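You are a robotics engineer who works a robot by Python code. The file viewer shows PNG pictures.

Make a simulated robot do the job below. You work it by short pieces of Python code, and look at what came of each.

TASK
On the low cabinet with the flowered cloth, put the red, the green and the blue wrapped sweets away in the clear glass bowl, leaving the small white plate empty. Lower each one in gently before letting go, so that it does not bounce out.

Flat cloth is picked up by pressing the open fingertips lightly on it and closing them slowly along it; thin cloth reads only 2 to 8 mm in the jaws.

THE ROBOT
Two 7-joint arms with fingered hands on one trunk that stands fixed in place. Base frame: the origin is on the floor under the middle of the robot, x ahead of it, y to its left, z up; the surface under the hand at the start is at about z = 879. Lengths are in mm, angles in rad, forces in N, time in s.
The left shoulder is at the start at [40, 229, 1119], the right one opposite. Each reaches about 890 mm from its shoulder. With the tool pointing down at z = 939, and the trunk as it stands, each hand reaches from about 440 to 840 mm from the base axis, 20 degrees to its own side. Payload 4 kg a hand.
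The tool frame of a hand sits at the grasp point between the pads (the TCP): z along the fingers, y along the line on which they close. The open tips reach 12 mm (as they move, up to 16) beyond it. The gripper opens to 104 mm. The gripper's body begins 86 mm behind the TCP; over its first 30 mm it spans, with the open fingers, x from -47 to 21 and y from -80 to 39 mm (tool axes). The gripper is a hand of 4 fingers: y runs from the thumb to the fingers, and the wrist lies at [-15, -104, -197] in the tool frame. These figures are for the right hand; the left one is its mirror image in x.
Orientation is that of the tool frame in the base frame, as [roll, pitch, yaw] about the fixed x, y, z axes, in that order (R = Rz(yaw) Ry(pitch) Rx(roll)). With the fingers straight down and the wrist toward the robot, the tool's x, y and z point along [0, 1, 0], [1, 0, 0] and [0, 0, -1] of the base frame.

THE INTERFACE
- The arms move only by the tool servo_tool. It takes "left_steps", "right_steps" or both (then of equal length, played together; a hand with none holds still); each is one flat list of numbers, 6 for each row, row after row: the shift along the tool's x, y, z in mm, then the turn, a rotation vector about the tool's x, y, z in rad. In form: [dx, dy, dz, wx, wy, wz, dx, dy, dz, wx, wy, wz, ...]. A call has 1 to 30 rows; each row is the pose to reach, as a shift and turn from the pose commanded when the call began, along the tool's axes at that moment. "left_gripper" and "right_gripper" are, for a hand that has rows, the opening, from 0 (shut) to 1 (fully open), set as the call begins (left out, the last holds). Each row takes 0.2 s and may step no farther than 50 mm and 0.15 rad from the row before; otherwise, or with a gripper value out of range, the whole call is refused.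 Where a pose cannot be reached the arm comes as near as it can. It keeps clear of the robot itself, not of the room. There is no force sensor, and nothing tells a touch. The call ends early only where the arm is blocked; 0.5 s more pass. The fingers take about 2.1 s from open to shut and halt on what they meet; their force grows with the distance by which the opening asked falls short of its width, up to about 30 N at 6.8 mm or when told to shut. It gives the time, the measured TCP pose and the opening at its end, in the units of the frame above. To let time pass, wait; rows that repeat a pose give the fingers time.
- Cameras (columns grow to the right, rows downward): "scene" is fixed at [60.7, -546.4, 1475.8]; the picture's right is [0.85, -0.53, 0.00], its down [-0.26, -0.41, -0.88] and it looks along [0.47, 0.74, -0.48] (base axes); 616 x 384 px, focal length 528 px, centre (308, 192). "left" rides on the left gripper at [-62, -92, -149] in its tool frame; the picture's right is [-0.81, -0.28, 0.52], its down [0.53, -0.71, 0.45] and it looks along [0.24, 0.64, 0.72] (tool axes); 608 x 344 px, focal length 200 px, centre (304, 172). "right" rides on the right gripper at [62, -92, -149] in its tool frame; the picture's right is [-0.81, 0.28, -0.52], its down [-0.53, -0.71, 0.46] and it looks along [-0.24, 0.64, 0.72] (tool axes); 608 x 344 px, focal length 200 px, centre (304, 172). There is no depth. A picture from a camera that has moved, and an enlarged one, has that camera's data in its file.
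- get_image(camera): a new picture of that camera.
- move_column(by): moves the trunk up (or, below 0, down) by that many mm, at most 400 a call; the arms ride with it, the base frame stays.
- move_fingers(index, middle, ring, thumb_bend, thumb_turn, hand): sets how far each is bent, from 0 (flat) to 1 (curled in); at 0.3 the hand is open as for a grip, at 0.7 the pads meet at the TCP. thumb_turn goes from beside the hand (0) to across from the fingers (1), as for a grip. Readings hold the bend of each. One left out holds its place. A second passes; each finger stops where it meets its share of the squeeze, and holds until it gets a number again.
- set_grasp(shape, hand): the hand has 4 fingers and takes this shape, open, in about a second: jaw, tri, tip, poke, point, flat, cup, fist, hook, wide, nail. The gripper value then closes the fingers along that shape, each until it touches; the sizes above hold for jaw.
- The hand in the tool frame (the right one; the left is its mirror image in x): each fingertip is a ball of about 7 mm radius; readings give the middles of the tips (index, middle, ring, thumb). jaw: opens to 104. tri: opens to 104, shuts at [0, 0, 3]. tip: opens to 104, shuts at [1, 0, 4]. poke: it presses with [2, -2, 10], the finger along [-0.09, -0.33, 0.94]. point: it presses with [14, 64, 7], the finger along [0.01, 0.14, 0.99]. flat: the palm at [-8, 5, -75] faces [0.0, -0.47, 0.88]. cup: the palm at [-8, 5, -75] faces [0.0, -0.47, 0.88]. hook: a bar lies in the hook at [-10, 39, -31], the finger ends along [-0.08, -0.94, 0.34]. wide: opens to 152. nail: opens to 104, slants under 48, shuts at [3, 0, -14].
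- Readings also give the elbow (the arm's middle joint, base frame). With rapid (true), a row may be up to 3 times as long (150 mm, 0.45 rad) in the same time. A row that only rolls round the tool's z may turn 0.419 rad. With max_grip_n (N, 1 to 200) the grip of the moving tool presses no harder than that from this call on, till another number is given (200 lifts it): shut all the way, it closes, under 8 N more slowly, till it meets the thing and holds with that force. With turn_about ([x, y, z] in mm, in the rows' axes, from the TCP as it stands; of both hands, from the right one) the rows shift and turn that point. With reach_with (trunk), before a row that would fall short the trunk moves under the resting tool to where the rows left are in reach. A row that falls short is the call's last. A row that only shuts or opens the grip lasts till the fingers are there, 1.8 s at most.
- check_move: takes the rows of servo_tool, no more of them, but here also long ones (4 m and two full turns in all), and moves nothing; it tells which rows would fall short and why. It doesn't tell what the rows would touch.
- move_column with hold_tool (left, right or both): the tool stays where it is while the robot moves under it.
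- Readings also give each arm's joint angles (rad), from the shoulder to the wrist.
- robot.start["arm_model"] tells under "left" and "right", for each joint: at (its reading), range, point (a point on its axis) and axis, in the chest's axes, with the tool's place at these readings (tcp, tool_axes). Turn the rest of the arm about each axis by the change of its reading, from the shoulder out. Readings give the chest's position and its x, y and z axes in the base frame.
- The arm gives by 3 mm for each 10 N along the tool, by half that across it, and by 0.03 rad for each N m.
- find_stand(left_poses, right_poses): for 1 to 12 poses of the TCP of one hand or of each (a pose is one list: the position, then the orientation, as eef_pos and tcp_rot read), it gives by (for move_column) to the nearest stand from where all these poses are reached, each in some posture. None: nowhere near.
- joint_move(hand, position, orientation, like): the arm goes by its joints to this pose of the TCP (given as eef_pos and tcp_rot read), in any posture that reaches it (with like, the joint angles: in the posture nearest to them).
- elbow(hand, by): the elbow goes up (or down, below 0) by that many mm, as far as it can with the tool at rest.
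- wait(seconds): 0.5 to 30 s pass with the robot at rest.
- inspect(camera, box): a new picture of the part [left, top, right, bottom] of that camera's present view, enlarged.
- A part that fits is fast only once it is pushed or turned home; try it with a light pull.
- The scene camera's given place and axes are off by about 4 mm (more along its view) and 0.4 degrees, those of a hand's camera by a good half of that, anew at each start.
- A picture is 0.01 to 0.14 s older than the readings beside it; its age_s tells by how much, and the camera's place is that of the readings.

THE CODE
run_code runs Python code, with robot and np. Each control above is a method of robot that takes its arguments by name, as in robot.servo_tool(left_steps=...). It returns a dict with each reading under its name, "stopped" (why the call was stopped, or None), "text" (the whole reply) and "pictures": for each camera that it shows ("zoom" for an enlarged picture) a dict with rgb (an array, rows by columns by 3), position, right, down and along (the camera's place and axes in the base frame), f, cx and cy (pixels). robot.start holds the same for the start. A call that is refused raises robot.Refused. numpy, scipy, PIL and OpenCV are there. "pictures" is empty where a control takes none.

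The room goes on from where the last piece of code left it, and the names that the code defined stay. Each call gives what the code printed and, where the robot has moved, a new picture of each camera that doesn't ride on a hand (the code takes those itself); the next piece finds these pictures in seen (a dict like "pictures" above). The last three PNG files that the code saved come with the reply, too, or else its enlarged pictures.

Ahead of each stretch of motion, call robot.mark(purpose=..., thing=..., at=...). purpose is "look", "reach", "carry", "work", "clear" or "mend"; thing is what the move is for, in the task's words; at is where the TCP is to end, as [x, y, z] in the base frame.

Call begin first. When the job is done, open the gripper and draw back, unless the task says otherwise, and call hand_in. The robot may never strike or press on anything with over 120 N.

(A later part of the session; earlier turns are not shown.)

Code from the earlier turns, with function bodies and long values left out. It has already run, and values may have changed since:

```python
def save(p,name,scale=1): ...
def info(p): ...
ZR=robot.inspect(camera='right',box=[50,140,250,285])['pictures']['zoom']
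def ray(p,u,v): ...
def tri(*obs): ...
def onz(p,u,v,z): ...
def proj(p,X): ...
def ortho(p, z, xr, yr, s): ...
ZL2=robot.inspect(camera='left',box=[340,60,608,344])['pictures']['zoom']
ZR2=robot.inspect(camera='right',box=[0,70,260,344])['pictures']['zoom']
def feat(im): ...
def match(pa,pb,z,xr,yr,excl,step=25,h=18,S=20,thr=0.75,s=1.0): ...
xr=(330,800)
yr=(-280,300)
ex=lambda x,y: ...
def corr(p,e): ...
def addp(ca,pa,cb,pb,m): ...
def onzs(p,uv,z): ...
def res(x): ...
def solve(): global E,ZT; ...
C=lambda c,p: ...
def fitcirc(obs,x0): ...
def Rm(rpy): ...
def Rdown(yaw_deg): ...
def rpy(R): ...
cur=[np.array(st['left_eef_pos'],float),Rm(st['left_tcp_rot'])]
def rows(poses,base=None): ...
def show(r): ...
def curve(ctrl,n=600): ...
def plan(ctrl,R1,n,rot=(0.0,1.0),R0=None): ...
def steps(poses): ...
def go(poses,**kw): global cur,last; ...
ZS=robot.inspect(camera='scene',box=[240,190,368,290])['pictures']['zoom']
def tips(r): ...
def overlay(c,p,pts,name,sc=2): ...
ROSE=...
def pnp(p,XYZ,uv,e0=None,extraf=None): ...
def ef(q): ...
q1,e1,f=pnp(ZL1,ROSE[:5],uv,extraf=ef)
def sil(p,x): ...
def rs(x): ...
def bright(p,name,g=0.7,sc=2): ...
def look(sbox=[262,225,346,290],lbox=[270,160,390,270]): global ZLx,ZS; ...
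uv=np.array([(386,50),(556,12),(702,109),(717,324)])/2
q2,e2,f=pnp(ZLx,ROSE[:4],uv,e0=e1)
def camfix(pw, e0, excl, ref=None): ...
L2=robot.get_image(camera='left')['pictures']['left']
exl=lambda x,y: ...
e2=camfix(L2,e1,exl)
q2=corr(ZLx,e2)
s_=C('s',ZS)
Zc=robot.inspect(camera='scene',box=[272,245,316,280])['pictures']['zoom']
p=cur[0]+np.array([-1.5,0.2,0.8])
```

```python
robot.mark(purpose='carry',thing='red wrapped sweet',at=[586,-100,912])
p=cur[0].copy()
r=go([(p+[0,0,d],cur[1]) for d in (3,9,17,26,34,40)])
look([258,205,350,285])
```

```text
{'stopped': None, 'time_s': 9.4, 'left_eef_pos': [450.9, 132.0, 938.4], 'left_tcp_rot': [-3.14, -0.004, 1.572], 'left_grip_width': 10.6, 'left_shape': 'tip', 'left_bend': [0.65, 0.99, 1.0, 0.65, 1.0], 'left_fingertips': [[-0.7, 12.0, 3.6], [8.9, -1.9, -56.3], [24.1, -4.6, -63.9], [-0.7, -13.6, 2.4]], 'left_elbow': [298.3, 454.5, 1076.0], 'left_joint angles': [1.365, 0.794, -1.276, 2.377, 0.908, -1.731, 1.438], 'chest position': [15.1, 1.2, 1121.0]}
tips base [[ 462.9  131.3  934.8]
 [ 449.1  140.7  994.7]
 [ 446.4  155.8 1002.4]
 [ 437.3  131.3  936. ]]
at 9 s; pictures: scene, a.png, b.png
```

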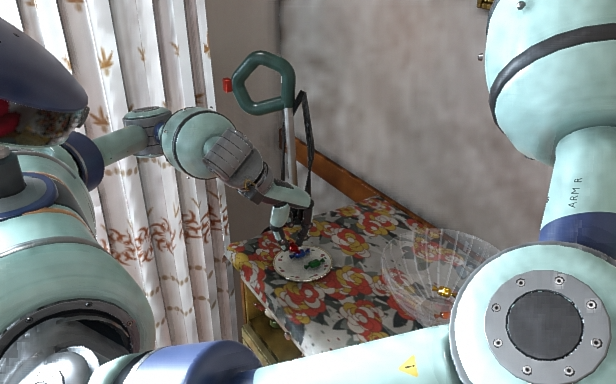

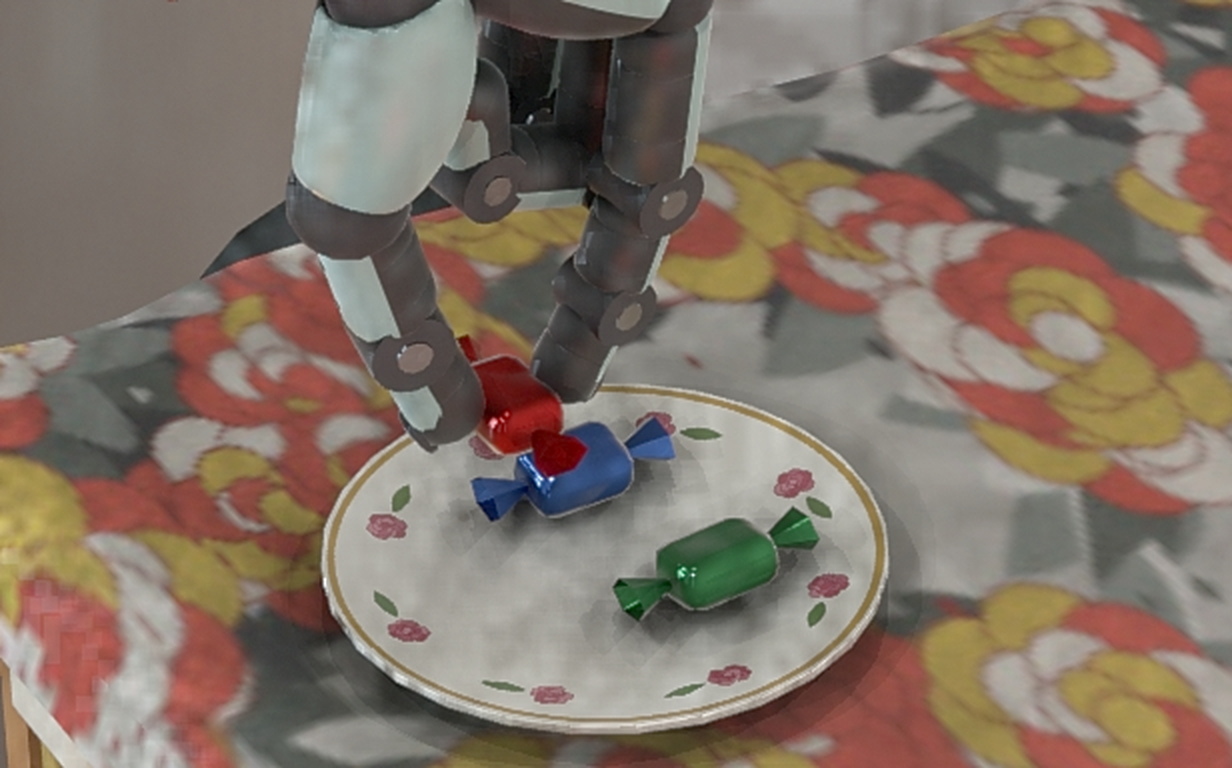

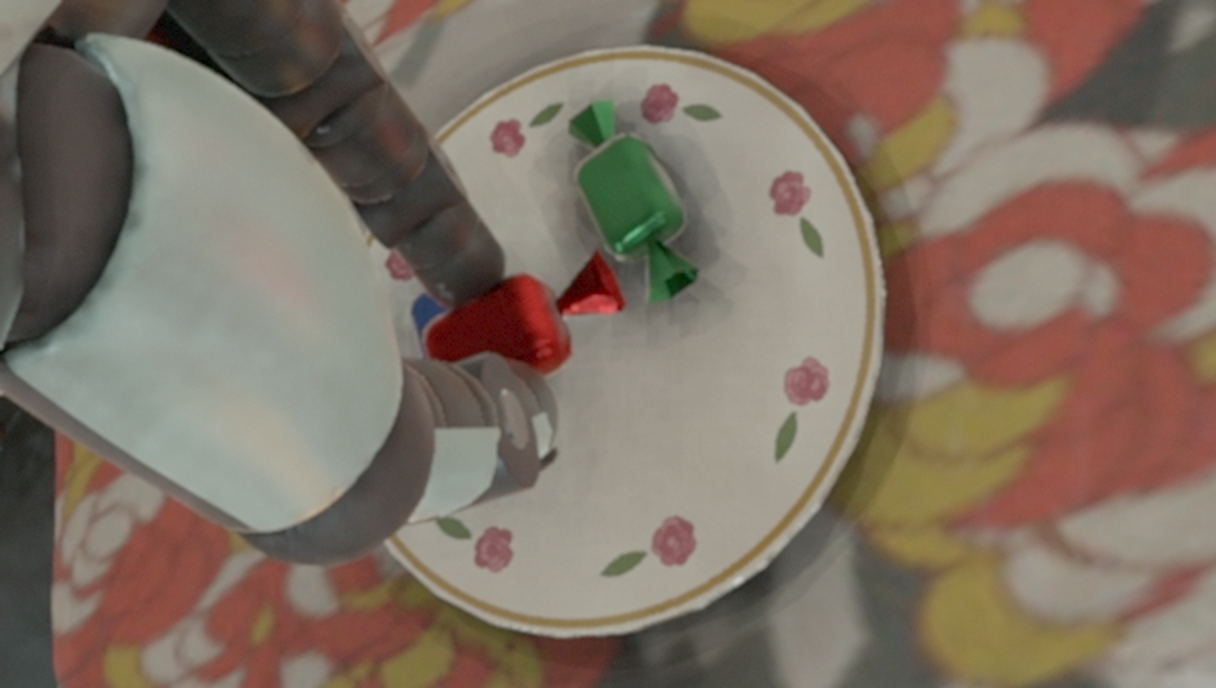

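```python
Zchk=robot.inspect(camera='left',box=[270,160,390,270])['pictures']['zoom']
def redc(p):
    a=np.asarray(p['rgb']).astype(float)[120:200,200:290];m=(a[...,0]>2.5*a[...,1])&(a[...,0]>40);return m.sum(),np.argwhere(m).mean(0)
print(redc(ZLx),redc(Zchk))
ps=plan([[455,122,1010],[510,25,1055],[585,-97,1050],[587,-100,965]],Rdown(-45),20,rot=(0.1,0.85));print(steps(ps))
for p,R in ps: print(p,round(np.hypot(p[0]-588.5,p[1]+103.5)))
print(robot.check_move(left_steps=rows(ps))['text'])
```

```text
(np.int64(1136), array([42.3, 60.5])) (np.int64(1452), array([42.3, 55.6]))
(np.float64(27.516374399891088), 0.07842346105627876)
[452.1 129.7 939.1] 270
[452.6 128.6 946.7] 269
[453.8 126.1 958.4] 266
[456.3 121.2 973.4] 261
[460.8 112.7 990. ] 251
[ 468.    99.8 1006.2] 236
[ 477.8   82.5 1020. ] 217
[ 489.6   62.1 1030.5] 193
[ 502.6   39.7 1037.9] 167
[ 516.4   16.4 1042.9] 140
[ 530.4   -7.1 1046. ] 113
[ 544.3  -30.2 1046.3] 86
[ 557.5  -52.  1042.4] 60
[ 569.1  -71.  1033.1] 38
[ 577.8  -85.1 1018.8] 21
[ 582.9  -93.5 1002.3] 11
[585.5 -97.6 987.2] 7
[586.6 -99.3 975.3] 5
[586.9 -99.9 967.7] 4
[ 587. -100.  965.] 4
every row is in reach
left fingertips at the last pose, as now bent (base frame): [[593.0, -109.0, 962.0], [590.0, -92.0, 1022.0], [599.0, -79.0, 1030.0], [575.0, -90.0, 963.0]]
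at 9 s; pictures: scene, 037_zoom.png
```

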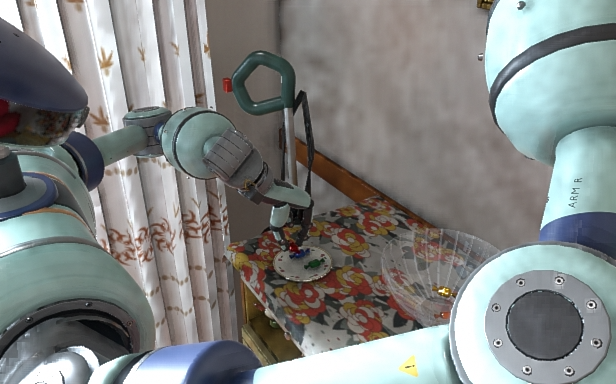

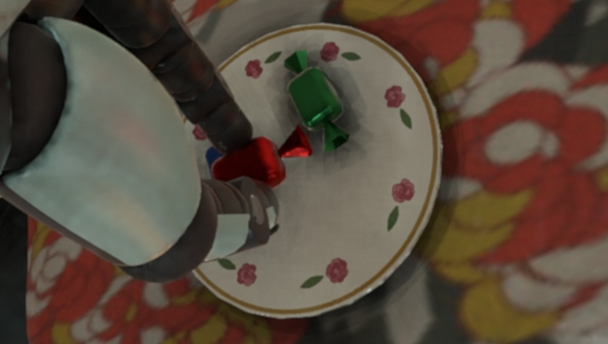

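```python
ps=plan([[455,122,1000],[510,25,1040],[585,-97,1038],[587,-100,960]],Rdown(-45),18,rot=(0.1,0.85));print(steps(ps))
r=go(ps)
L3=robot.get_image(camera='left')['pictures']['left'];bright(L3,'c.png')
look([390,230,490,330],[255,150,405,280])
ZR3=robot.inspect(camera='right',box=[110,175,210,260])['pictures']['zoom'];bright(ZR3,'c.png')
```

```text
(np.float64(29.267231801068746), 0.08710206487410575)
{'stopped': None, 'time_s': 13.3, 'left_eef_pos': [586.2, -97.4, 961.4], 'left_tcp_rot': [-3.14, -0.004, 0.782], 'left_grip_width': 10.6, 'left_shape': 'tip', 'left_bend': [0.65, 0.99, 1.0, 0.65, 1.0], 'left_fingertips': [[-0.7, 12.0, 3.6], [8.9, -1.9, -56.3], [24.1, -4.6, -63.9], [-0.7, -13.6, 2.4]], 'left_elbow': [383.0, 266.5, 1085.5], 'left_joint angles': [1.438, 0.187, -1.258, 1.478, 1.112, -1.258, 0.463], 'chest position': [15.0, -0.0, 1123.1]}
tips base [[ 594.2 -106.4  957.8]
 [ 591.1  -90.  1017.7]
 [ 599.9  -77.4 1025.4]
 [ 576.1  -88.2  959. ]]
at 13 s; pictures: scene, a.png, b.png, c.png
```

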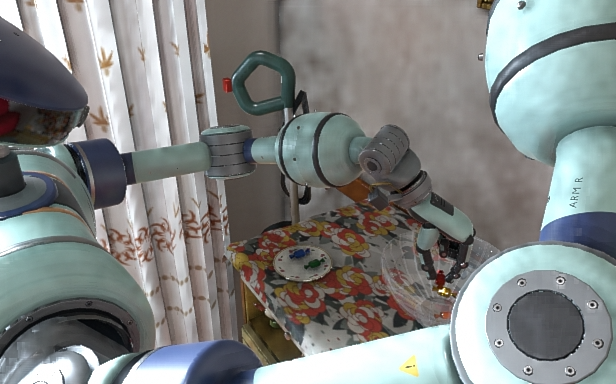

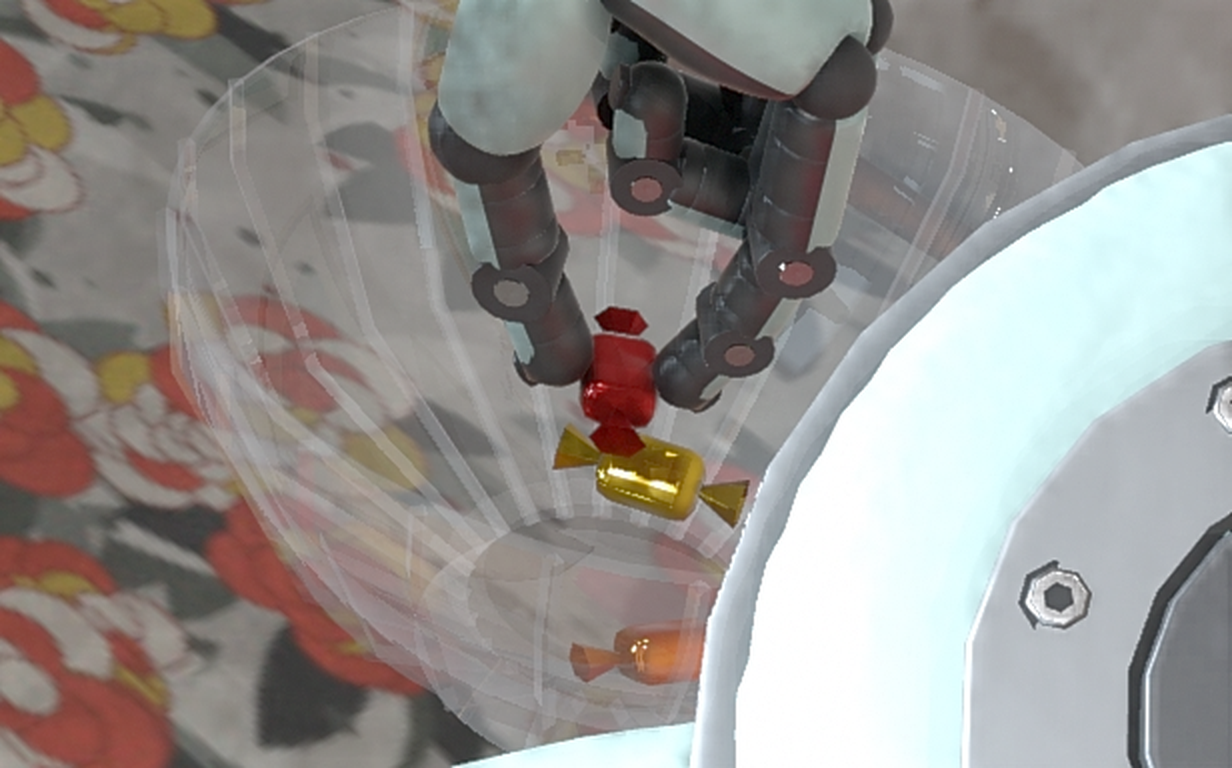

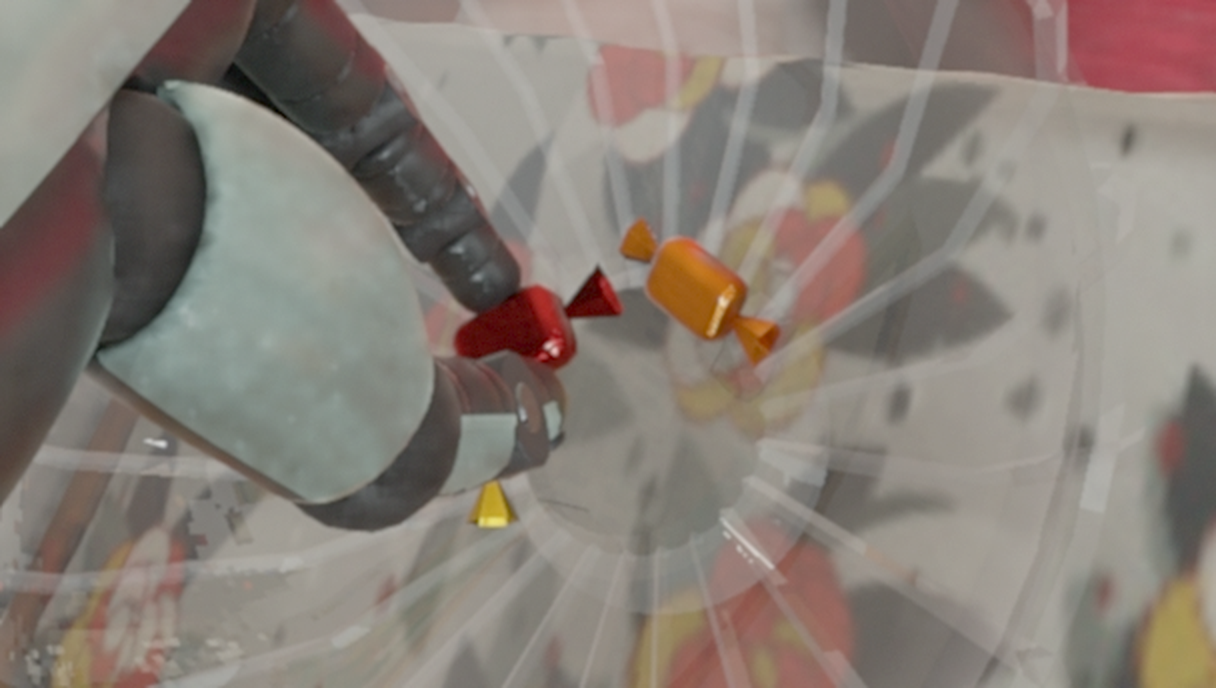

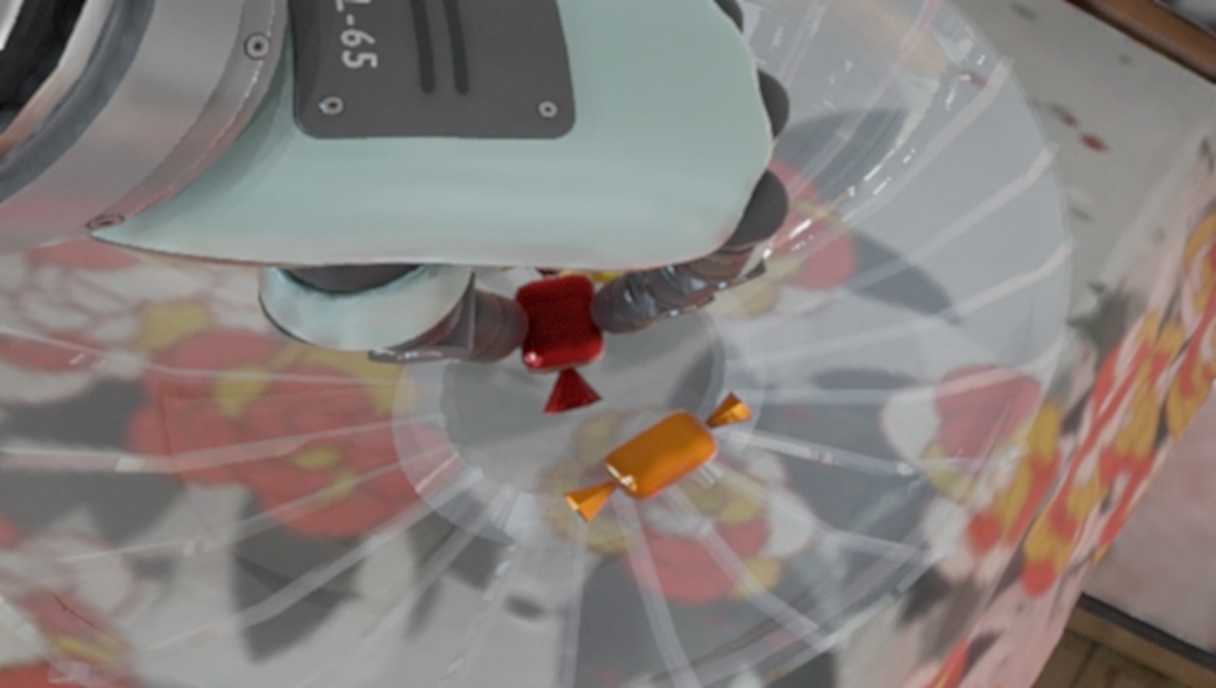

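```python
s_=C('s',ZS);r_=C('r',ZR3)
org=tri((s_,612/2,659/2),(r_,612/2,486/2))[0];print('orange neck',org)
exl=lambda x,y: x>700 or x<405 or y>60 or y<-190 or np.hypot(x-475,y-135)<80
try:
    e3=camfix(L3,e2,lambda x,y: x>600 or x<405 or y>20 or y<-195,ref=C('r',ZR2))
except Exception as ex_: print(ex_); e3=e2
q3=corr(ZLx,e3)
print('orange neck',*tri((s_,614/2,659/2),(r_,612/2,486/2),(q3,735/2,322/2)))
print('orange',*tri((r_,661/2,454/2),(q3,696/2,288/2)))
print('orange neck2',*tri((r_,712/2,424/2),(q3,654/2,256/2)))
print('red',*tri((s_,619/2,381/2),(r_,561/2,323/2),(q3,517/2,333/2)))
print('red neck',*tri((r_,568/2,369/2),(q3,568/2,312/2)))
yr_=C('r',ZR)
print('yellow n1',*tri((s_,598/2,461/2),(yr_,620/2,315/2)));print('yellow n2',*tri((s_,700/2,491/2),(yr_,683/2,319/2)))
fL=np.array([(531,480),(560,528),(600,549),(650,556),(700,536),(740,500),(757,462),(620,288)])/2
fR=np.array([(441,400),(455,445),(490,480),(540,497),(712,360),(700,320)])/2
fS=np.array([(468,585),(480,552),(520,525),(560,517),(620,520),(680,540),(480,625)])/2
print('floor',*fitcirc([(q3,fL),(r_,fR),(s_,fS)],[590,-105,894,29]))
gL=np.array([(530,560),(590,603),(650,613),(810,510),(828,460)])/2
gR=np.array([(393,415),(410,475),(450,520),(520,548),(763,380)])/2
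gS=np.array([(422,620),(440,575)])/2
print('foot',*fitcirc([(q3,gL),(r_,gR),(s_,gS)],[590,-105,880,38]))
rim=np.array([588.5,-103.5,984])
save(L3,'c.png',2)
```

```text
orange neck [ 566.  -125.4  905. ]
n 76 med 0.49096378780758093 [-0.1 -2.6 -1. ] [0.04, -0.02, -0.16]
orange neck [ 566.3 -125.4  905. ] [0.3, 0.3, 0.3]
orange [ 577.1 -130.2  905.4] [0.1, 0.1]
orange neck2 [ 588.7 -135.2  905.5] [0.4, 0.4]
red [ 582.8 -102.   954.2] [0.4, 0.5, 0.5]
red neck [ 575.5 -108.9  952.7] [0.0, 0.0]
yellow n1 [608.3 -77.3 904.5] [0.1, 0.1]
yellow n2 [617.7 -98.4 906.7] [0.2, 0.2]
floor [ 587.6 -102.4  891.9   29. ] [-0.   0.8  0.3  0.7  0.3  0.7  0.2  1.2 -0.4 -0.6 -0.   0.5 -1.2 -0.7
 -0.6 -0.3 -0.2 -0.3 -0.   0.5 -0.9]
foot [ 590.  -102.   876.3   40.1] [ 2.4  0.6 -0.7 -0.4  0.4 -0.  -0.3  0.5  1.3 -0.8 -1.7 -0.3]
at 13 s; pictures: c.png
```

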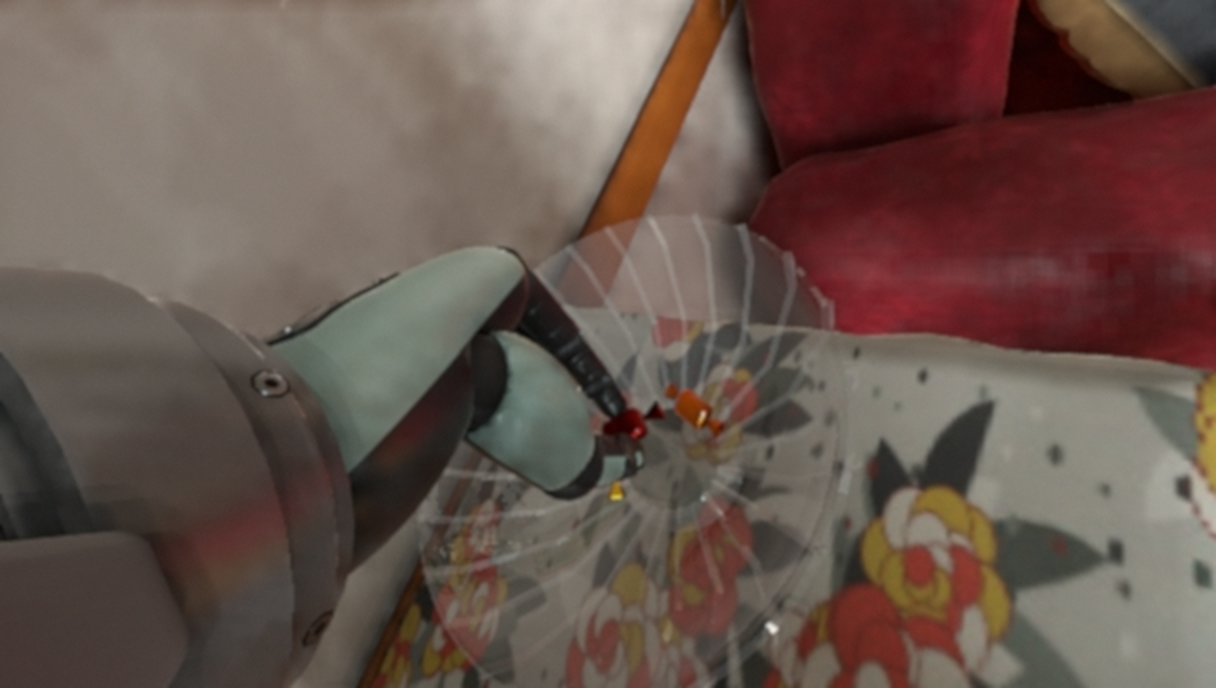

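```python
ps=plan([[589.5,-97.5,940],[589.5,-97.5,907.5]],Rdown(-45),7);print(steps(ps))
r=go(ps)
look([405,265,475,330],[255,150,405,280])
ZR3=robot.inspect(camera='right',box=[125,190,195,250])['pictures']['zoom'];bright(ZR3,'c.png')
```

```text
(np.float64(11.211549935685822), 1.895269253967044e-16)
{'stopped': None, 'time_s': 15.2, 'left_eef_pos': [587.6, -98.9, 909.6], 'left_tcp_rot': [3.141, -0.004, 0.784], 'left_grip_width': 10.7, 'left_shape': 'tip', 'left_bend': [0.65, 0.99, 1.0, 0.65, 1.0], 'left_fingertips': [[-0.7, 12.0, 3.6], [8.9, -1.9, -56.3], [24.1, -4.6, -63.9], [-0.7, -13.6, 2.4]], 'left_elbow': [378.0, 268.4, 1060.5], 'left_joint angles': [1.372, 0.202, -1.312, 1.478, 1.056, -1.178, 0.469], 'chest position': [15.7, -0.2, 1120.6]}
tips base [[ 595.6 -107.9  906. ]
 [ 592.4  -91.4  965.9]
 [ 601.2  -78.8  973.6]
 [ 577.5  -89.8  907.2]]
at 15 s; pictures: scene, a.png, b.png, c.png
```

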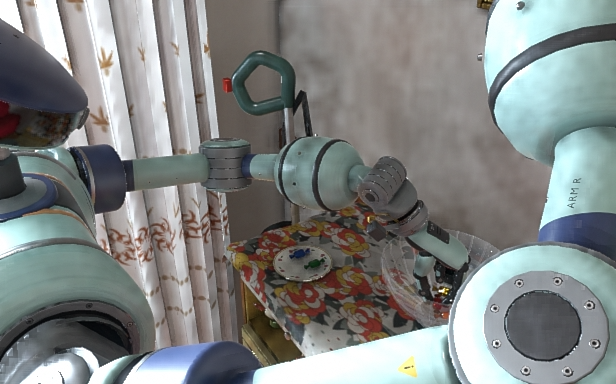

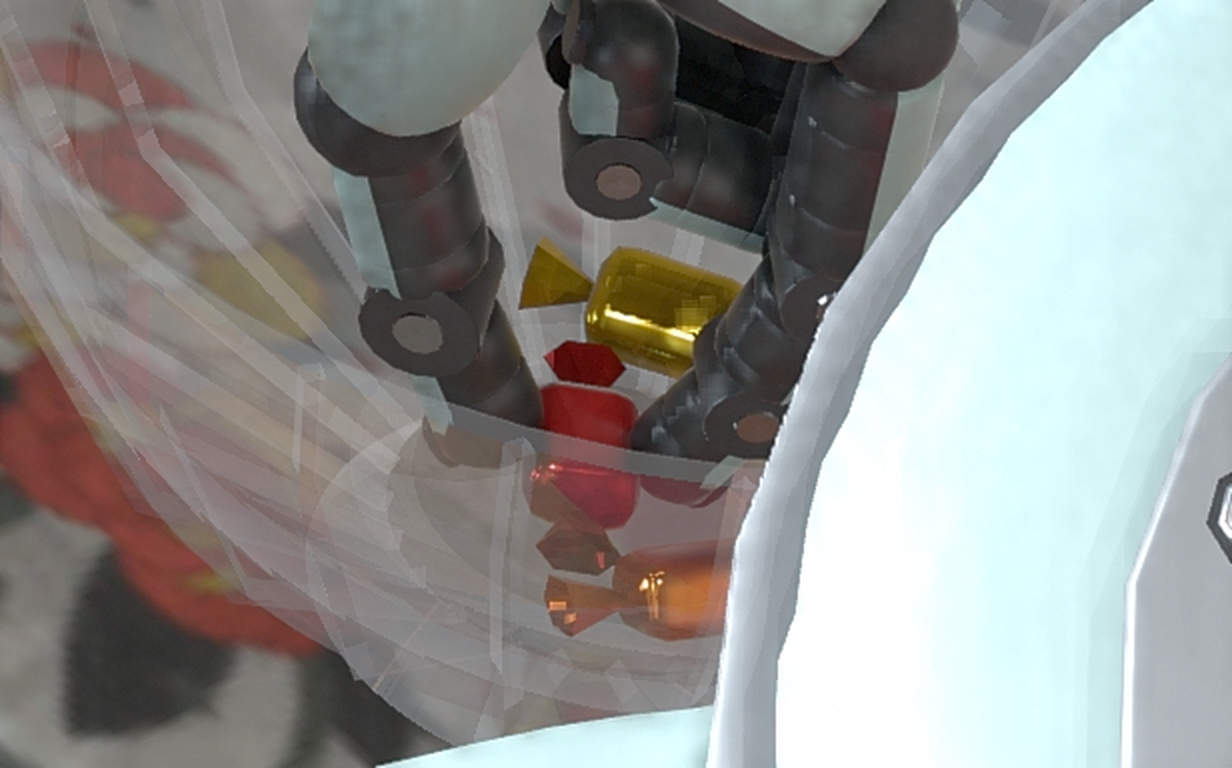

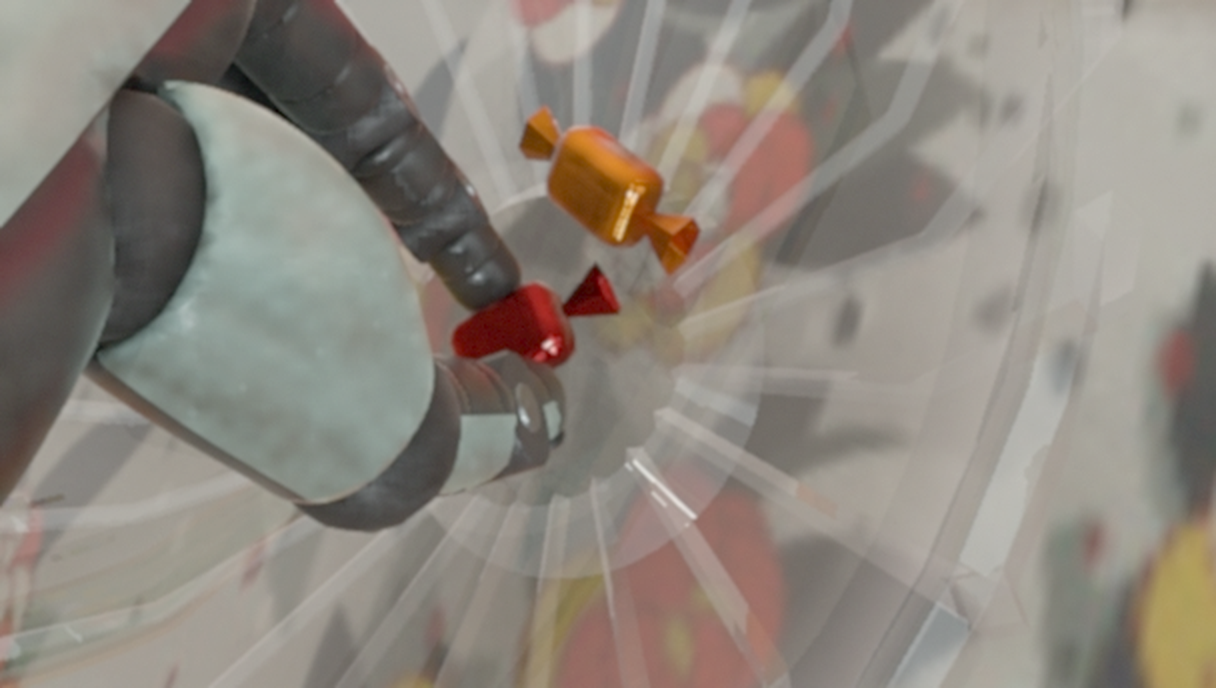

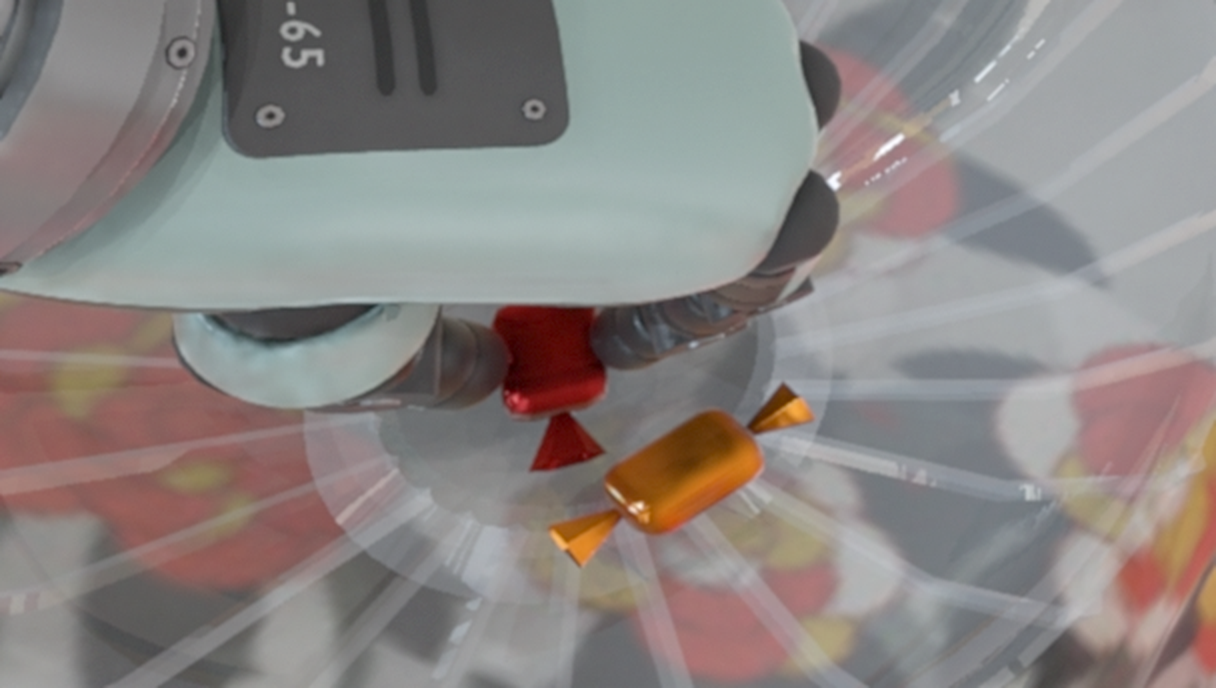

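```python
p=cur[0]+[0,0,-1.5]
r=go([(p,cur[1])])
robot.mark(purpose='clear',thing='red wrapped sweet',at=[float(v) for v in p])
r=go([(p,cur[1])],left_gripper=0.24)
look([405,265,475,330],[255,150,405,280])
ZR3=robot.inspect(camera='right',box=[125,190,195,250])['pictures']['zoom'];bright(ZR3,'c.png')
```

```text
{'stopped': None, 'time_s': 15.6, 'left_eef_pos': [588.0, -99.2, 909.3], 'left_tcp_rot': [3.14, -0.004, 0.784], 'left_grip_width': 10.6, 'left_shape': 'tip', 'left_bend': [0.65, 0.99, 1.0, 0.65, 1.0], 'left_fingertips': [[-0.9, 11.4, 4.0], [8.9, -1.9, -56.3], [24.1, -4.6, -63.9], [0.1, -15.3, 3.6]], 'left_elbow': [378.0, 268.4, 1060.5], 'left_joint angles': [1.372, 0.201, -1.312, 1.477, 1.054, -1.176, 0.468], 'chest position': [15.6, -0.1, 1120.6]}
tips base [[ 595.4 -107.9  905.3]
 [ 592.7  -91.7  965.6]
 [ 601.6  -79.   973.3]
 [ 577.3  -88.3  905.7]]
{'stopped': None, 'time_s': 17.3, 'left_eef_pos': [588.0, -96.8, 909.6], 'left_tcp_rot': [-3.138, -0.004, 0.781], 'left_grip_width': 28.7, 'left_shape': 'tip', 'left_bend': [0.62, 0.95, 0.96, 0.6, 1.0], 'left_fingertips': [[-1.6, 18.0, 2.8], [8.1, -5.1, -50.0], [25.1, -6.9, -56.6], [0.7, -18.3, 1.4]], 'left_elbow': [378.8, 268.3, 1060.6], 'left_joint angles': [1.37, 0.202, -1.312, 1.477, 1.056, -1.176, 0.466], 'chest position': [15.5, -0.1, 1120.6]}
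tips base [[ 599.5 -110.7  906.7]
 [ 590.1  -87.7  959.6]
 [ 601.   -74.5  966.3]
 [ 575.6  -83.3  908.3]]
at 17 s; pictures: scene, a.png, b.png, c.png
```

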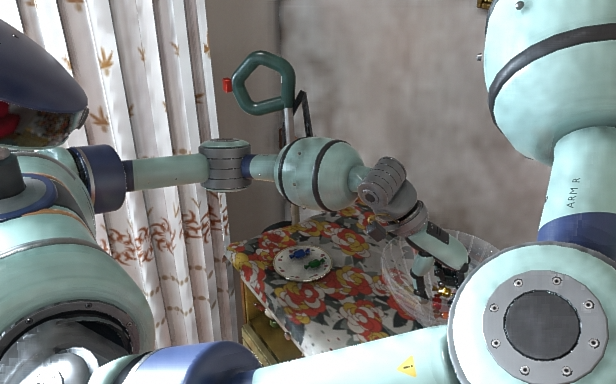

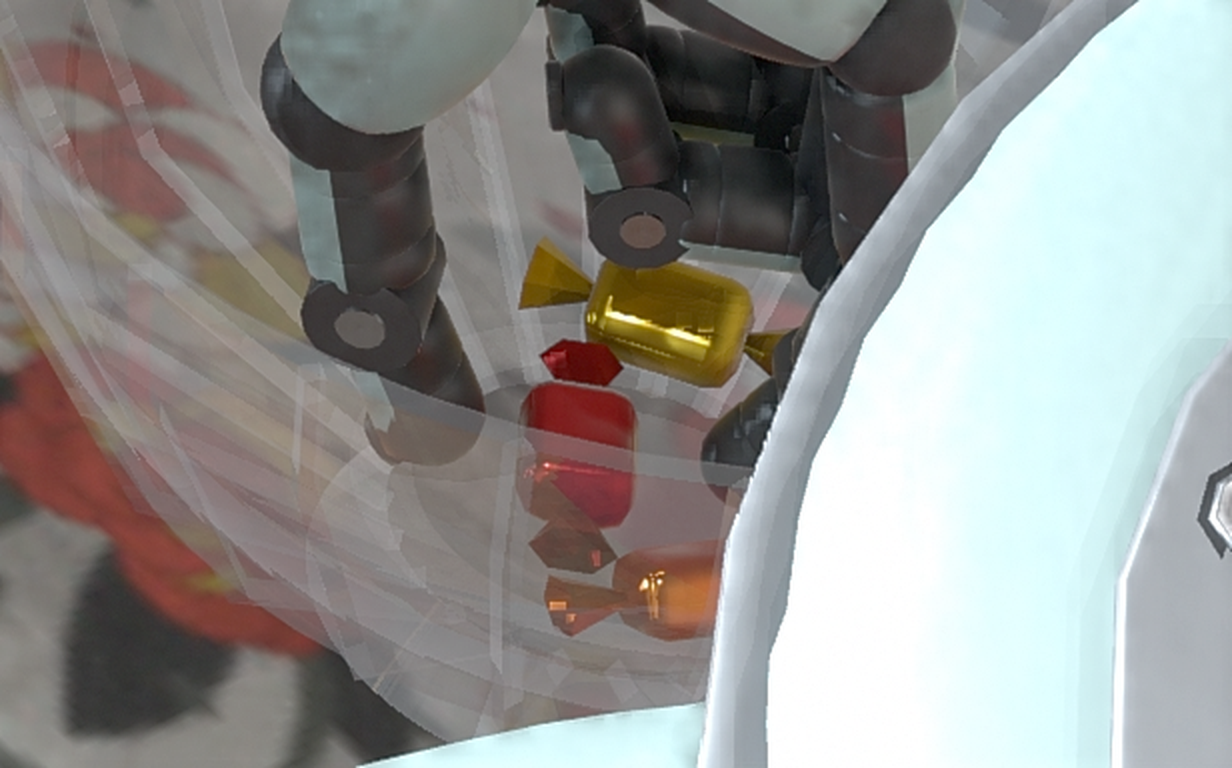

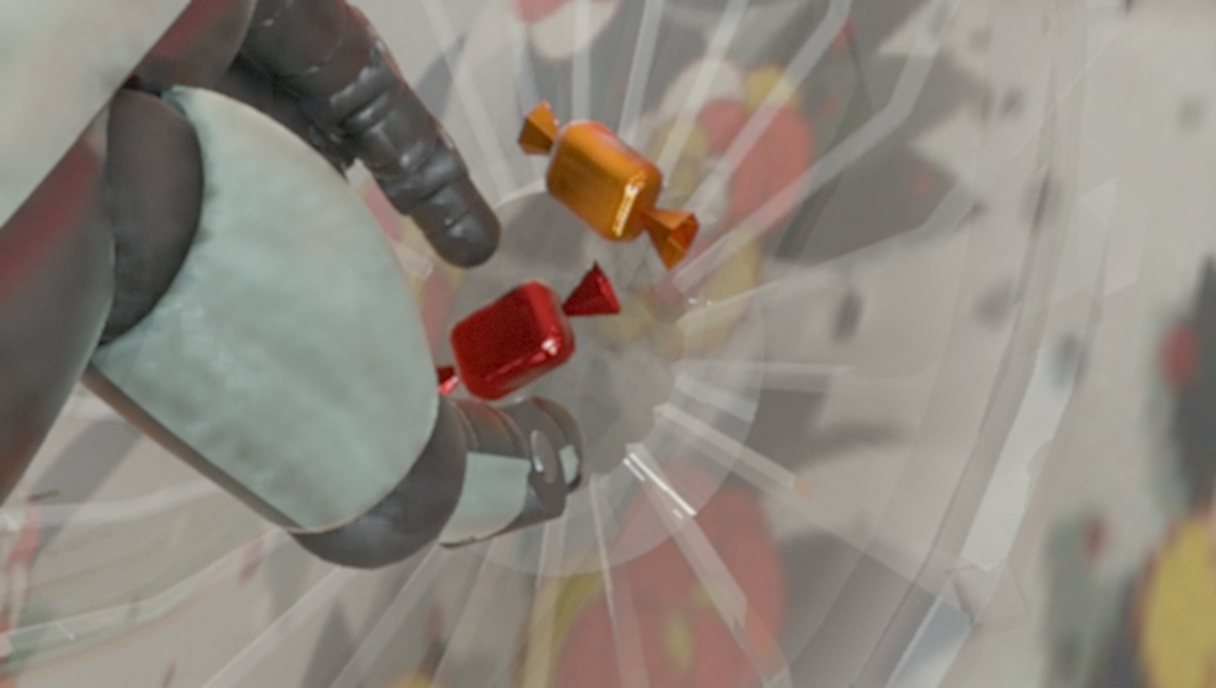

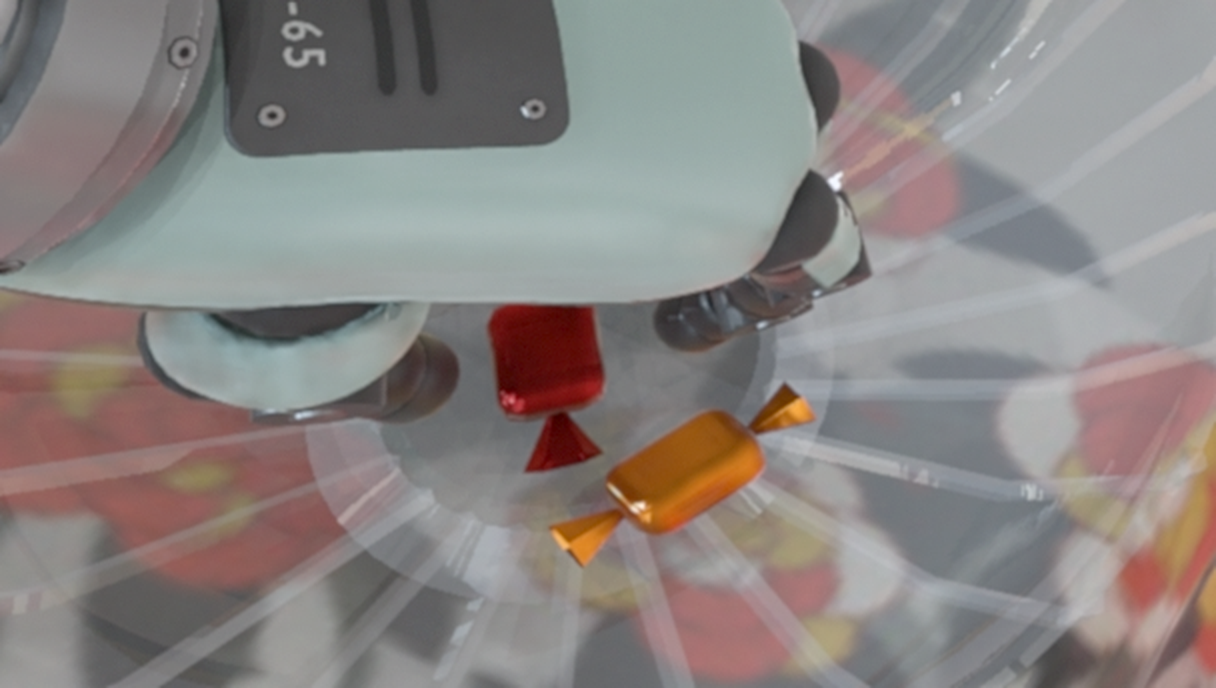

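```python
robot.mark(purpose='reach',thing='green wrapped sweet',at=[486,108.8,896.5])
x0,y0,z0=cur[0]
ps=plan([[x0,y0,960],[x0-3,y0+5,1035],[530,15,1040],[486.4,106,1010],[486.4,108.8,930]],Rdown(-90),20,rot=(0.25,0.9));print(steps(ps))
for p,R in ps: print(p,round(np.hypot(p[0]-588.5,p[1]+103.5)),end='; ')
r=go(ps,left_gripper=0.25)
L4=robot.get_image(camera='left')['pictures']['left'];save(L4,'c.png',2)
look([262,215,350,285])
```

```text
(np.float64(28.89919458771245), 0.09044412168391198)
[589.5 -97.5 908.8] 6; [589.5 -97.5 916.8] 6; [589.4 -97.3 929.5] 6; [589.  -96.7 946.2] 7; [588.1 -95.  966.3] 9; [585.8 -90.8 988.9] 13; [ 580.4  -80.6 1011.4] 24; [ 570.2  -61.4 1027.3] 46; [ 557.5  -37.1 1034.1] 73; [ 544.3  -11.5 1035. ] 102; [ 531.3   14.2 1032.5] 131; [ 518.9   39.2 1027.7] 159; [ 507.6   62.3 1019.1] 185; [ 498.4   81.6 1005.5] 206; [492.1  95.  987.9] 221; [488.7 102.7 969.6] 229; [487.1 106.5 953.4] 233; [486.5 108.1 940.8] 235; [486.4 108.7 932.8] 235; [486.4 108.8 930. ] 236; {'stopped': None, 'time_s': 21.6, 'left_eef_pos': [483.1, 108.3, 932.2], 'left_tcp_rot': [3.14, -0.003, 0.006], 'left_grip_width': 25.9, 'left_shape': 'tip', 'left_bend': [0.59, 0.93, 0.95, 0.6, 1.0], 'left_fingertips': [[-0.3, 19.8, 4.5], [9.5, -3.9, -46.4], [25.4, -6.3, -55.1], [0.8, -20.6, 3.1]], 'left_elbow': [294.9, 448.5, 1035.4], 'left_joint angles': [1.201, 0.766, -1.033, 1.864, 1.716, -1.342, -0.559], 'chest position': [16.0, -0.2, 1120.5]}
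tips base [[482.9  88.5 927.7]
 [492.4 112.3 978.6]
 [508.3 114.8 987.4]
 [483.8 128.9 929.1]]
at 22 s; pictures: scene, c.png, a.png, b.png
```

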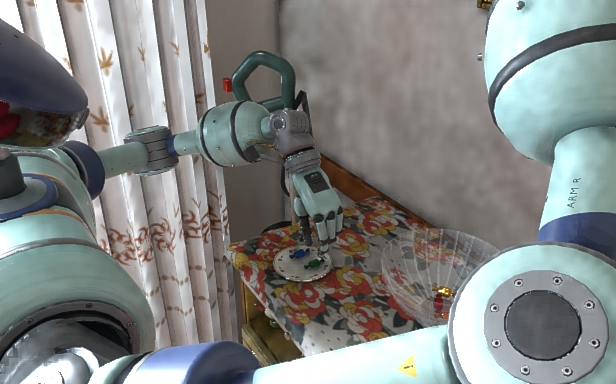

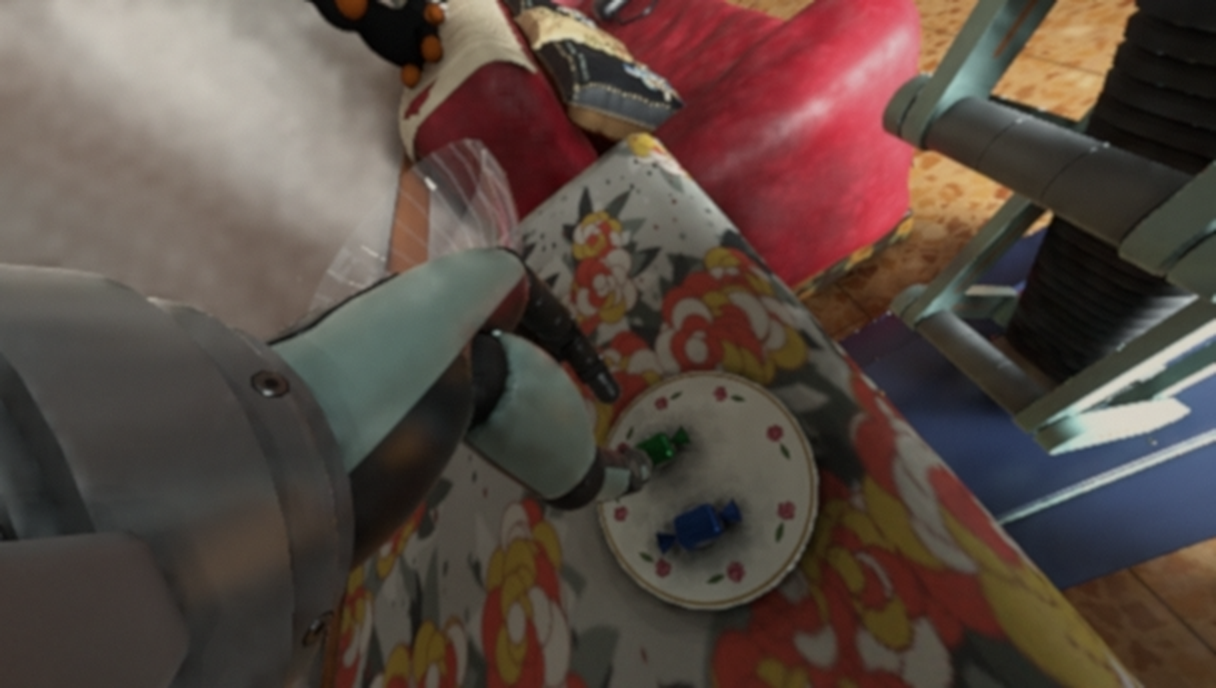

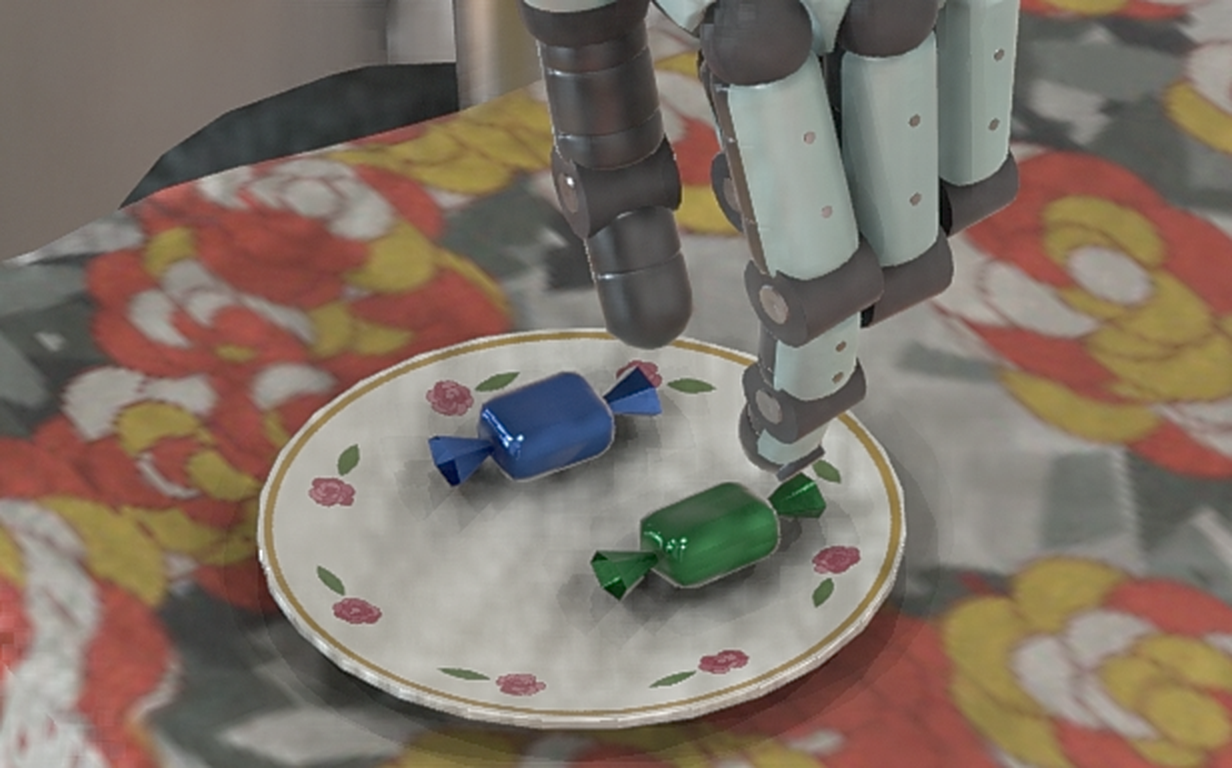

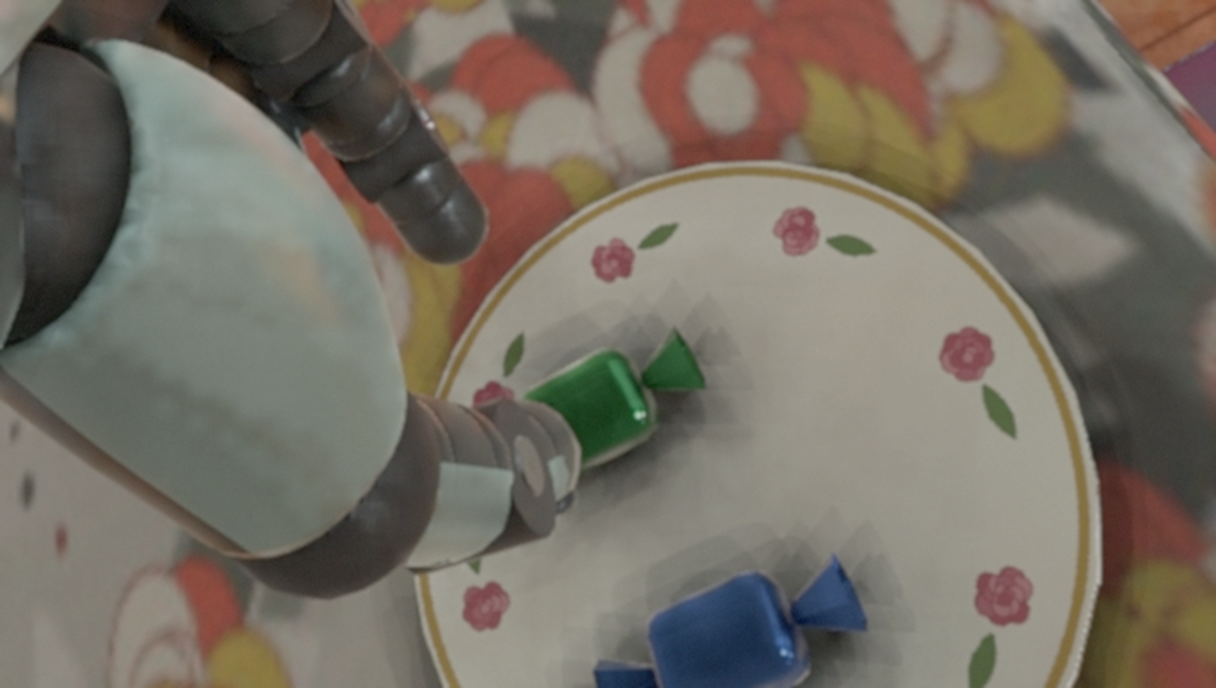

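```python
s_=C('s',ZS)
print([proj(s_,k)*2 for k in ROSE[1:7]])
uv=np.array([(486,605),(613,260),(796,231),(967,353),(1004,596)])/2
q4,e4,f=pnp(ZLx,ROSE[[0,2,3,4,5]],uv,e0=e2);print(e4[:3],f[:10])
print('index',*tri((q4,444/2,221/2),(s_,781/2,433/2)))
print('thumb',*tri((q4,526/2,452/2),(s_,648/2,303/2)))
print('green',*tri((q4,585/2,409/2),(s_,709/2,535/2)))
print('green neck',*tri((q4,648/2,380/2),(s_,657/2,559/2)))
print('blue',*tri((q4,729/2,645/2),(s_,546/2,426/2)))
print('blue necks',*tri((q4,797/2,613/2),(s_,491/2,447/2)),onz(s_,608/2,403/2,891.6))
Zb=robot.inspect(camera='scene',box=[405,265,475,330])['pictures']['zoom'];bright(Zb,'a.png')
Zr=robot.inspect(camera='right',box=[125,190,195,250])['pictures']['zoom'];bright(Zr,'b.png')
```

```text
[array([837.5, 559.3]), array([724.6, 661.9]), array([521. , 683.9]), array([357.5, 609.6]), array([333.5, 489.8]), array([451.5, 397. ])]
[-0.7 -2.2  0.7] [-0.1  0.4  0.  -0.1  0.6 -0.3  0.1  0.5 -0.5 -0.6]
index [481.8  85.9 927.4] [0.3, 0.3]
thumb [481.6 126.9 928.7] [0.4, 0.4]
green [482.8 108.7 892.3] [0.3, 0.3]
green neck [471.8 108.8 891.2] [0.4, 0.4]
blue [476.  150.7 891.5] [0.1, 0.1]
blue necks [464.9 150.8 891.4] [0.1, 0.1] [488.6 150.7 891.6]
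at 22 s; pictures: a.png, b.png
```

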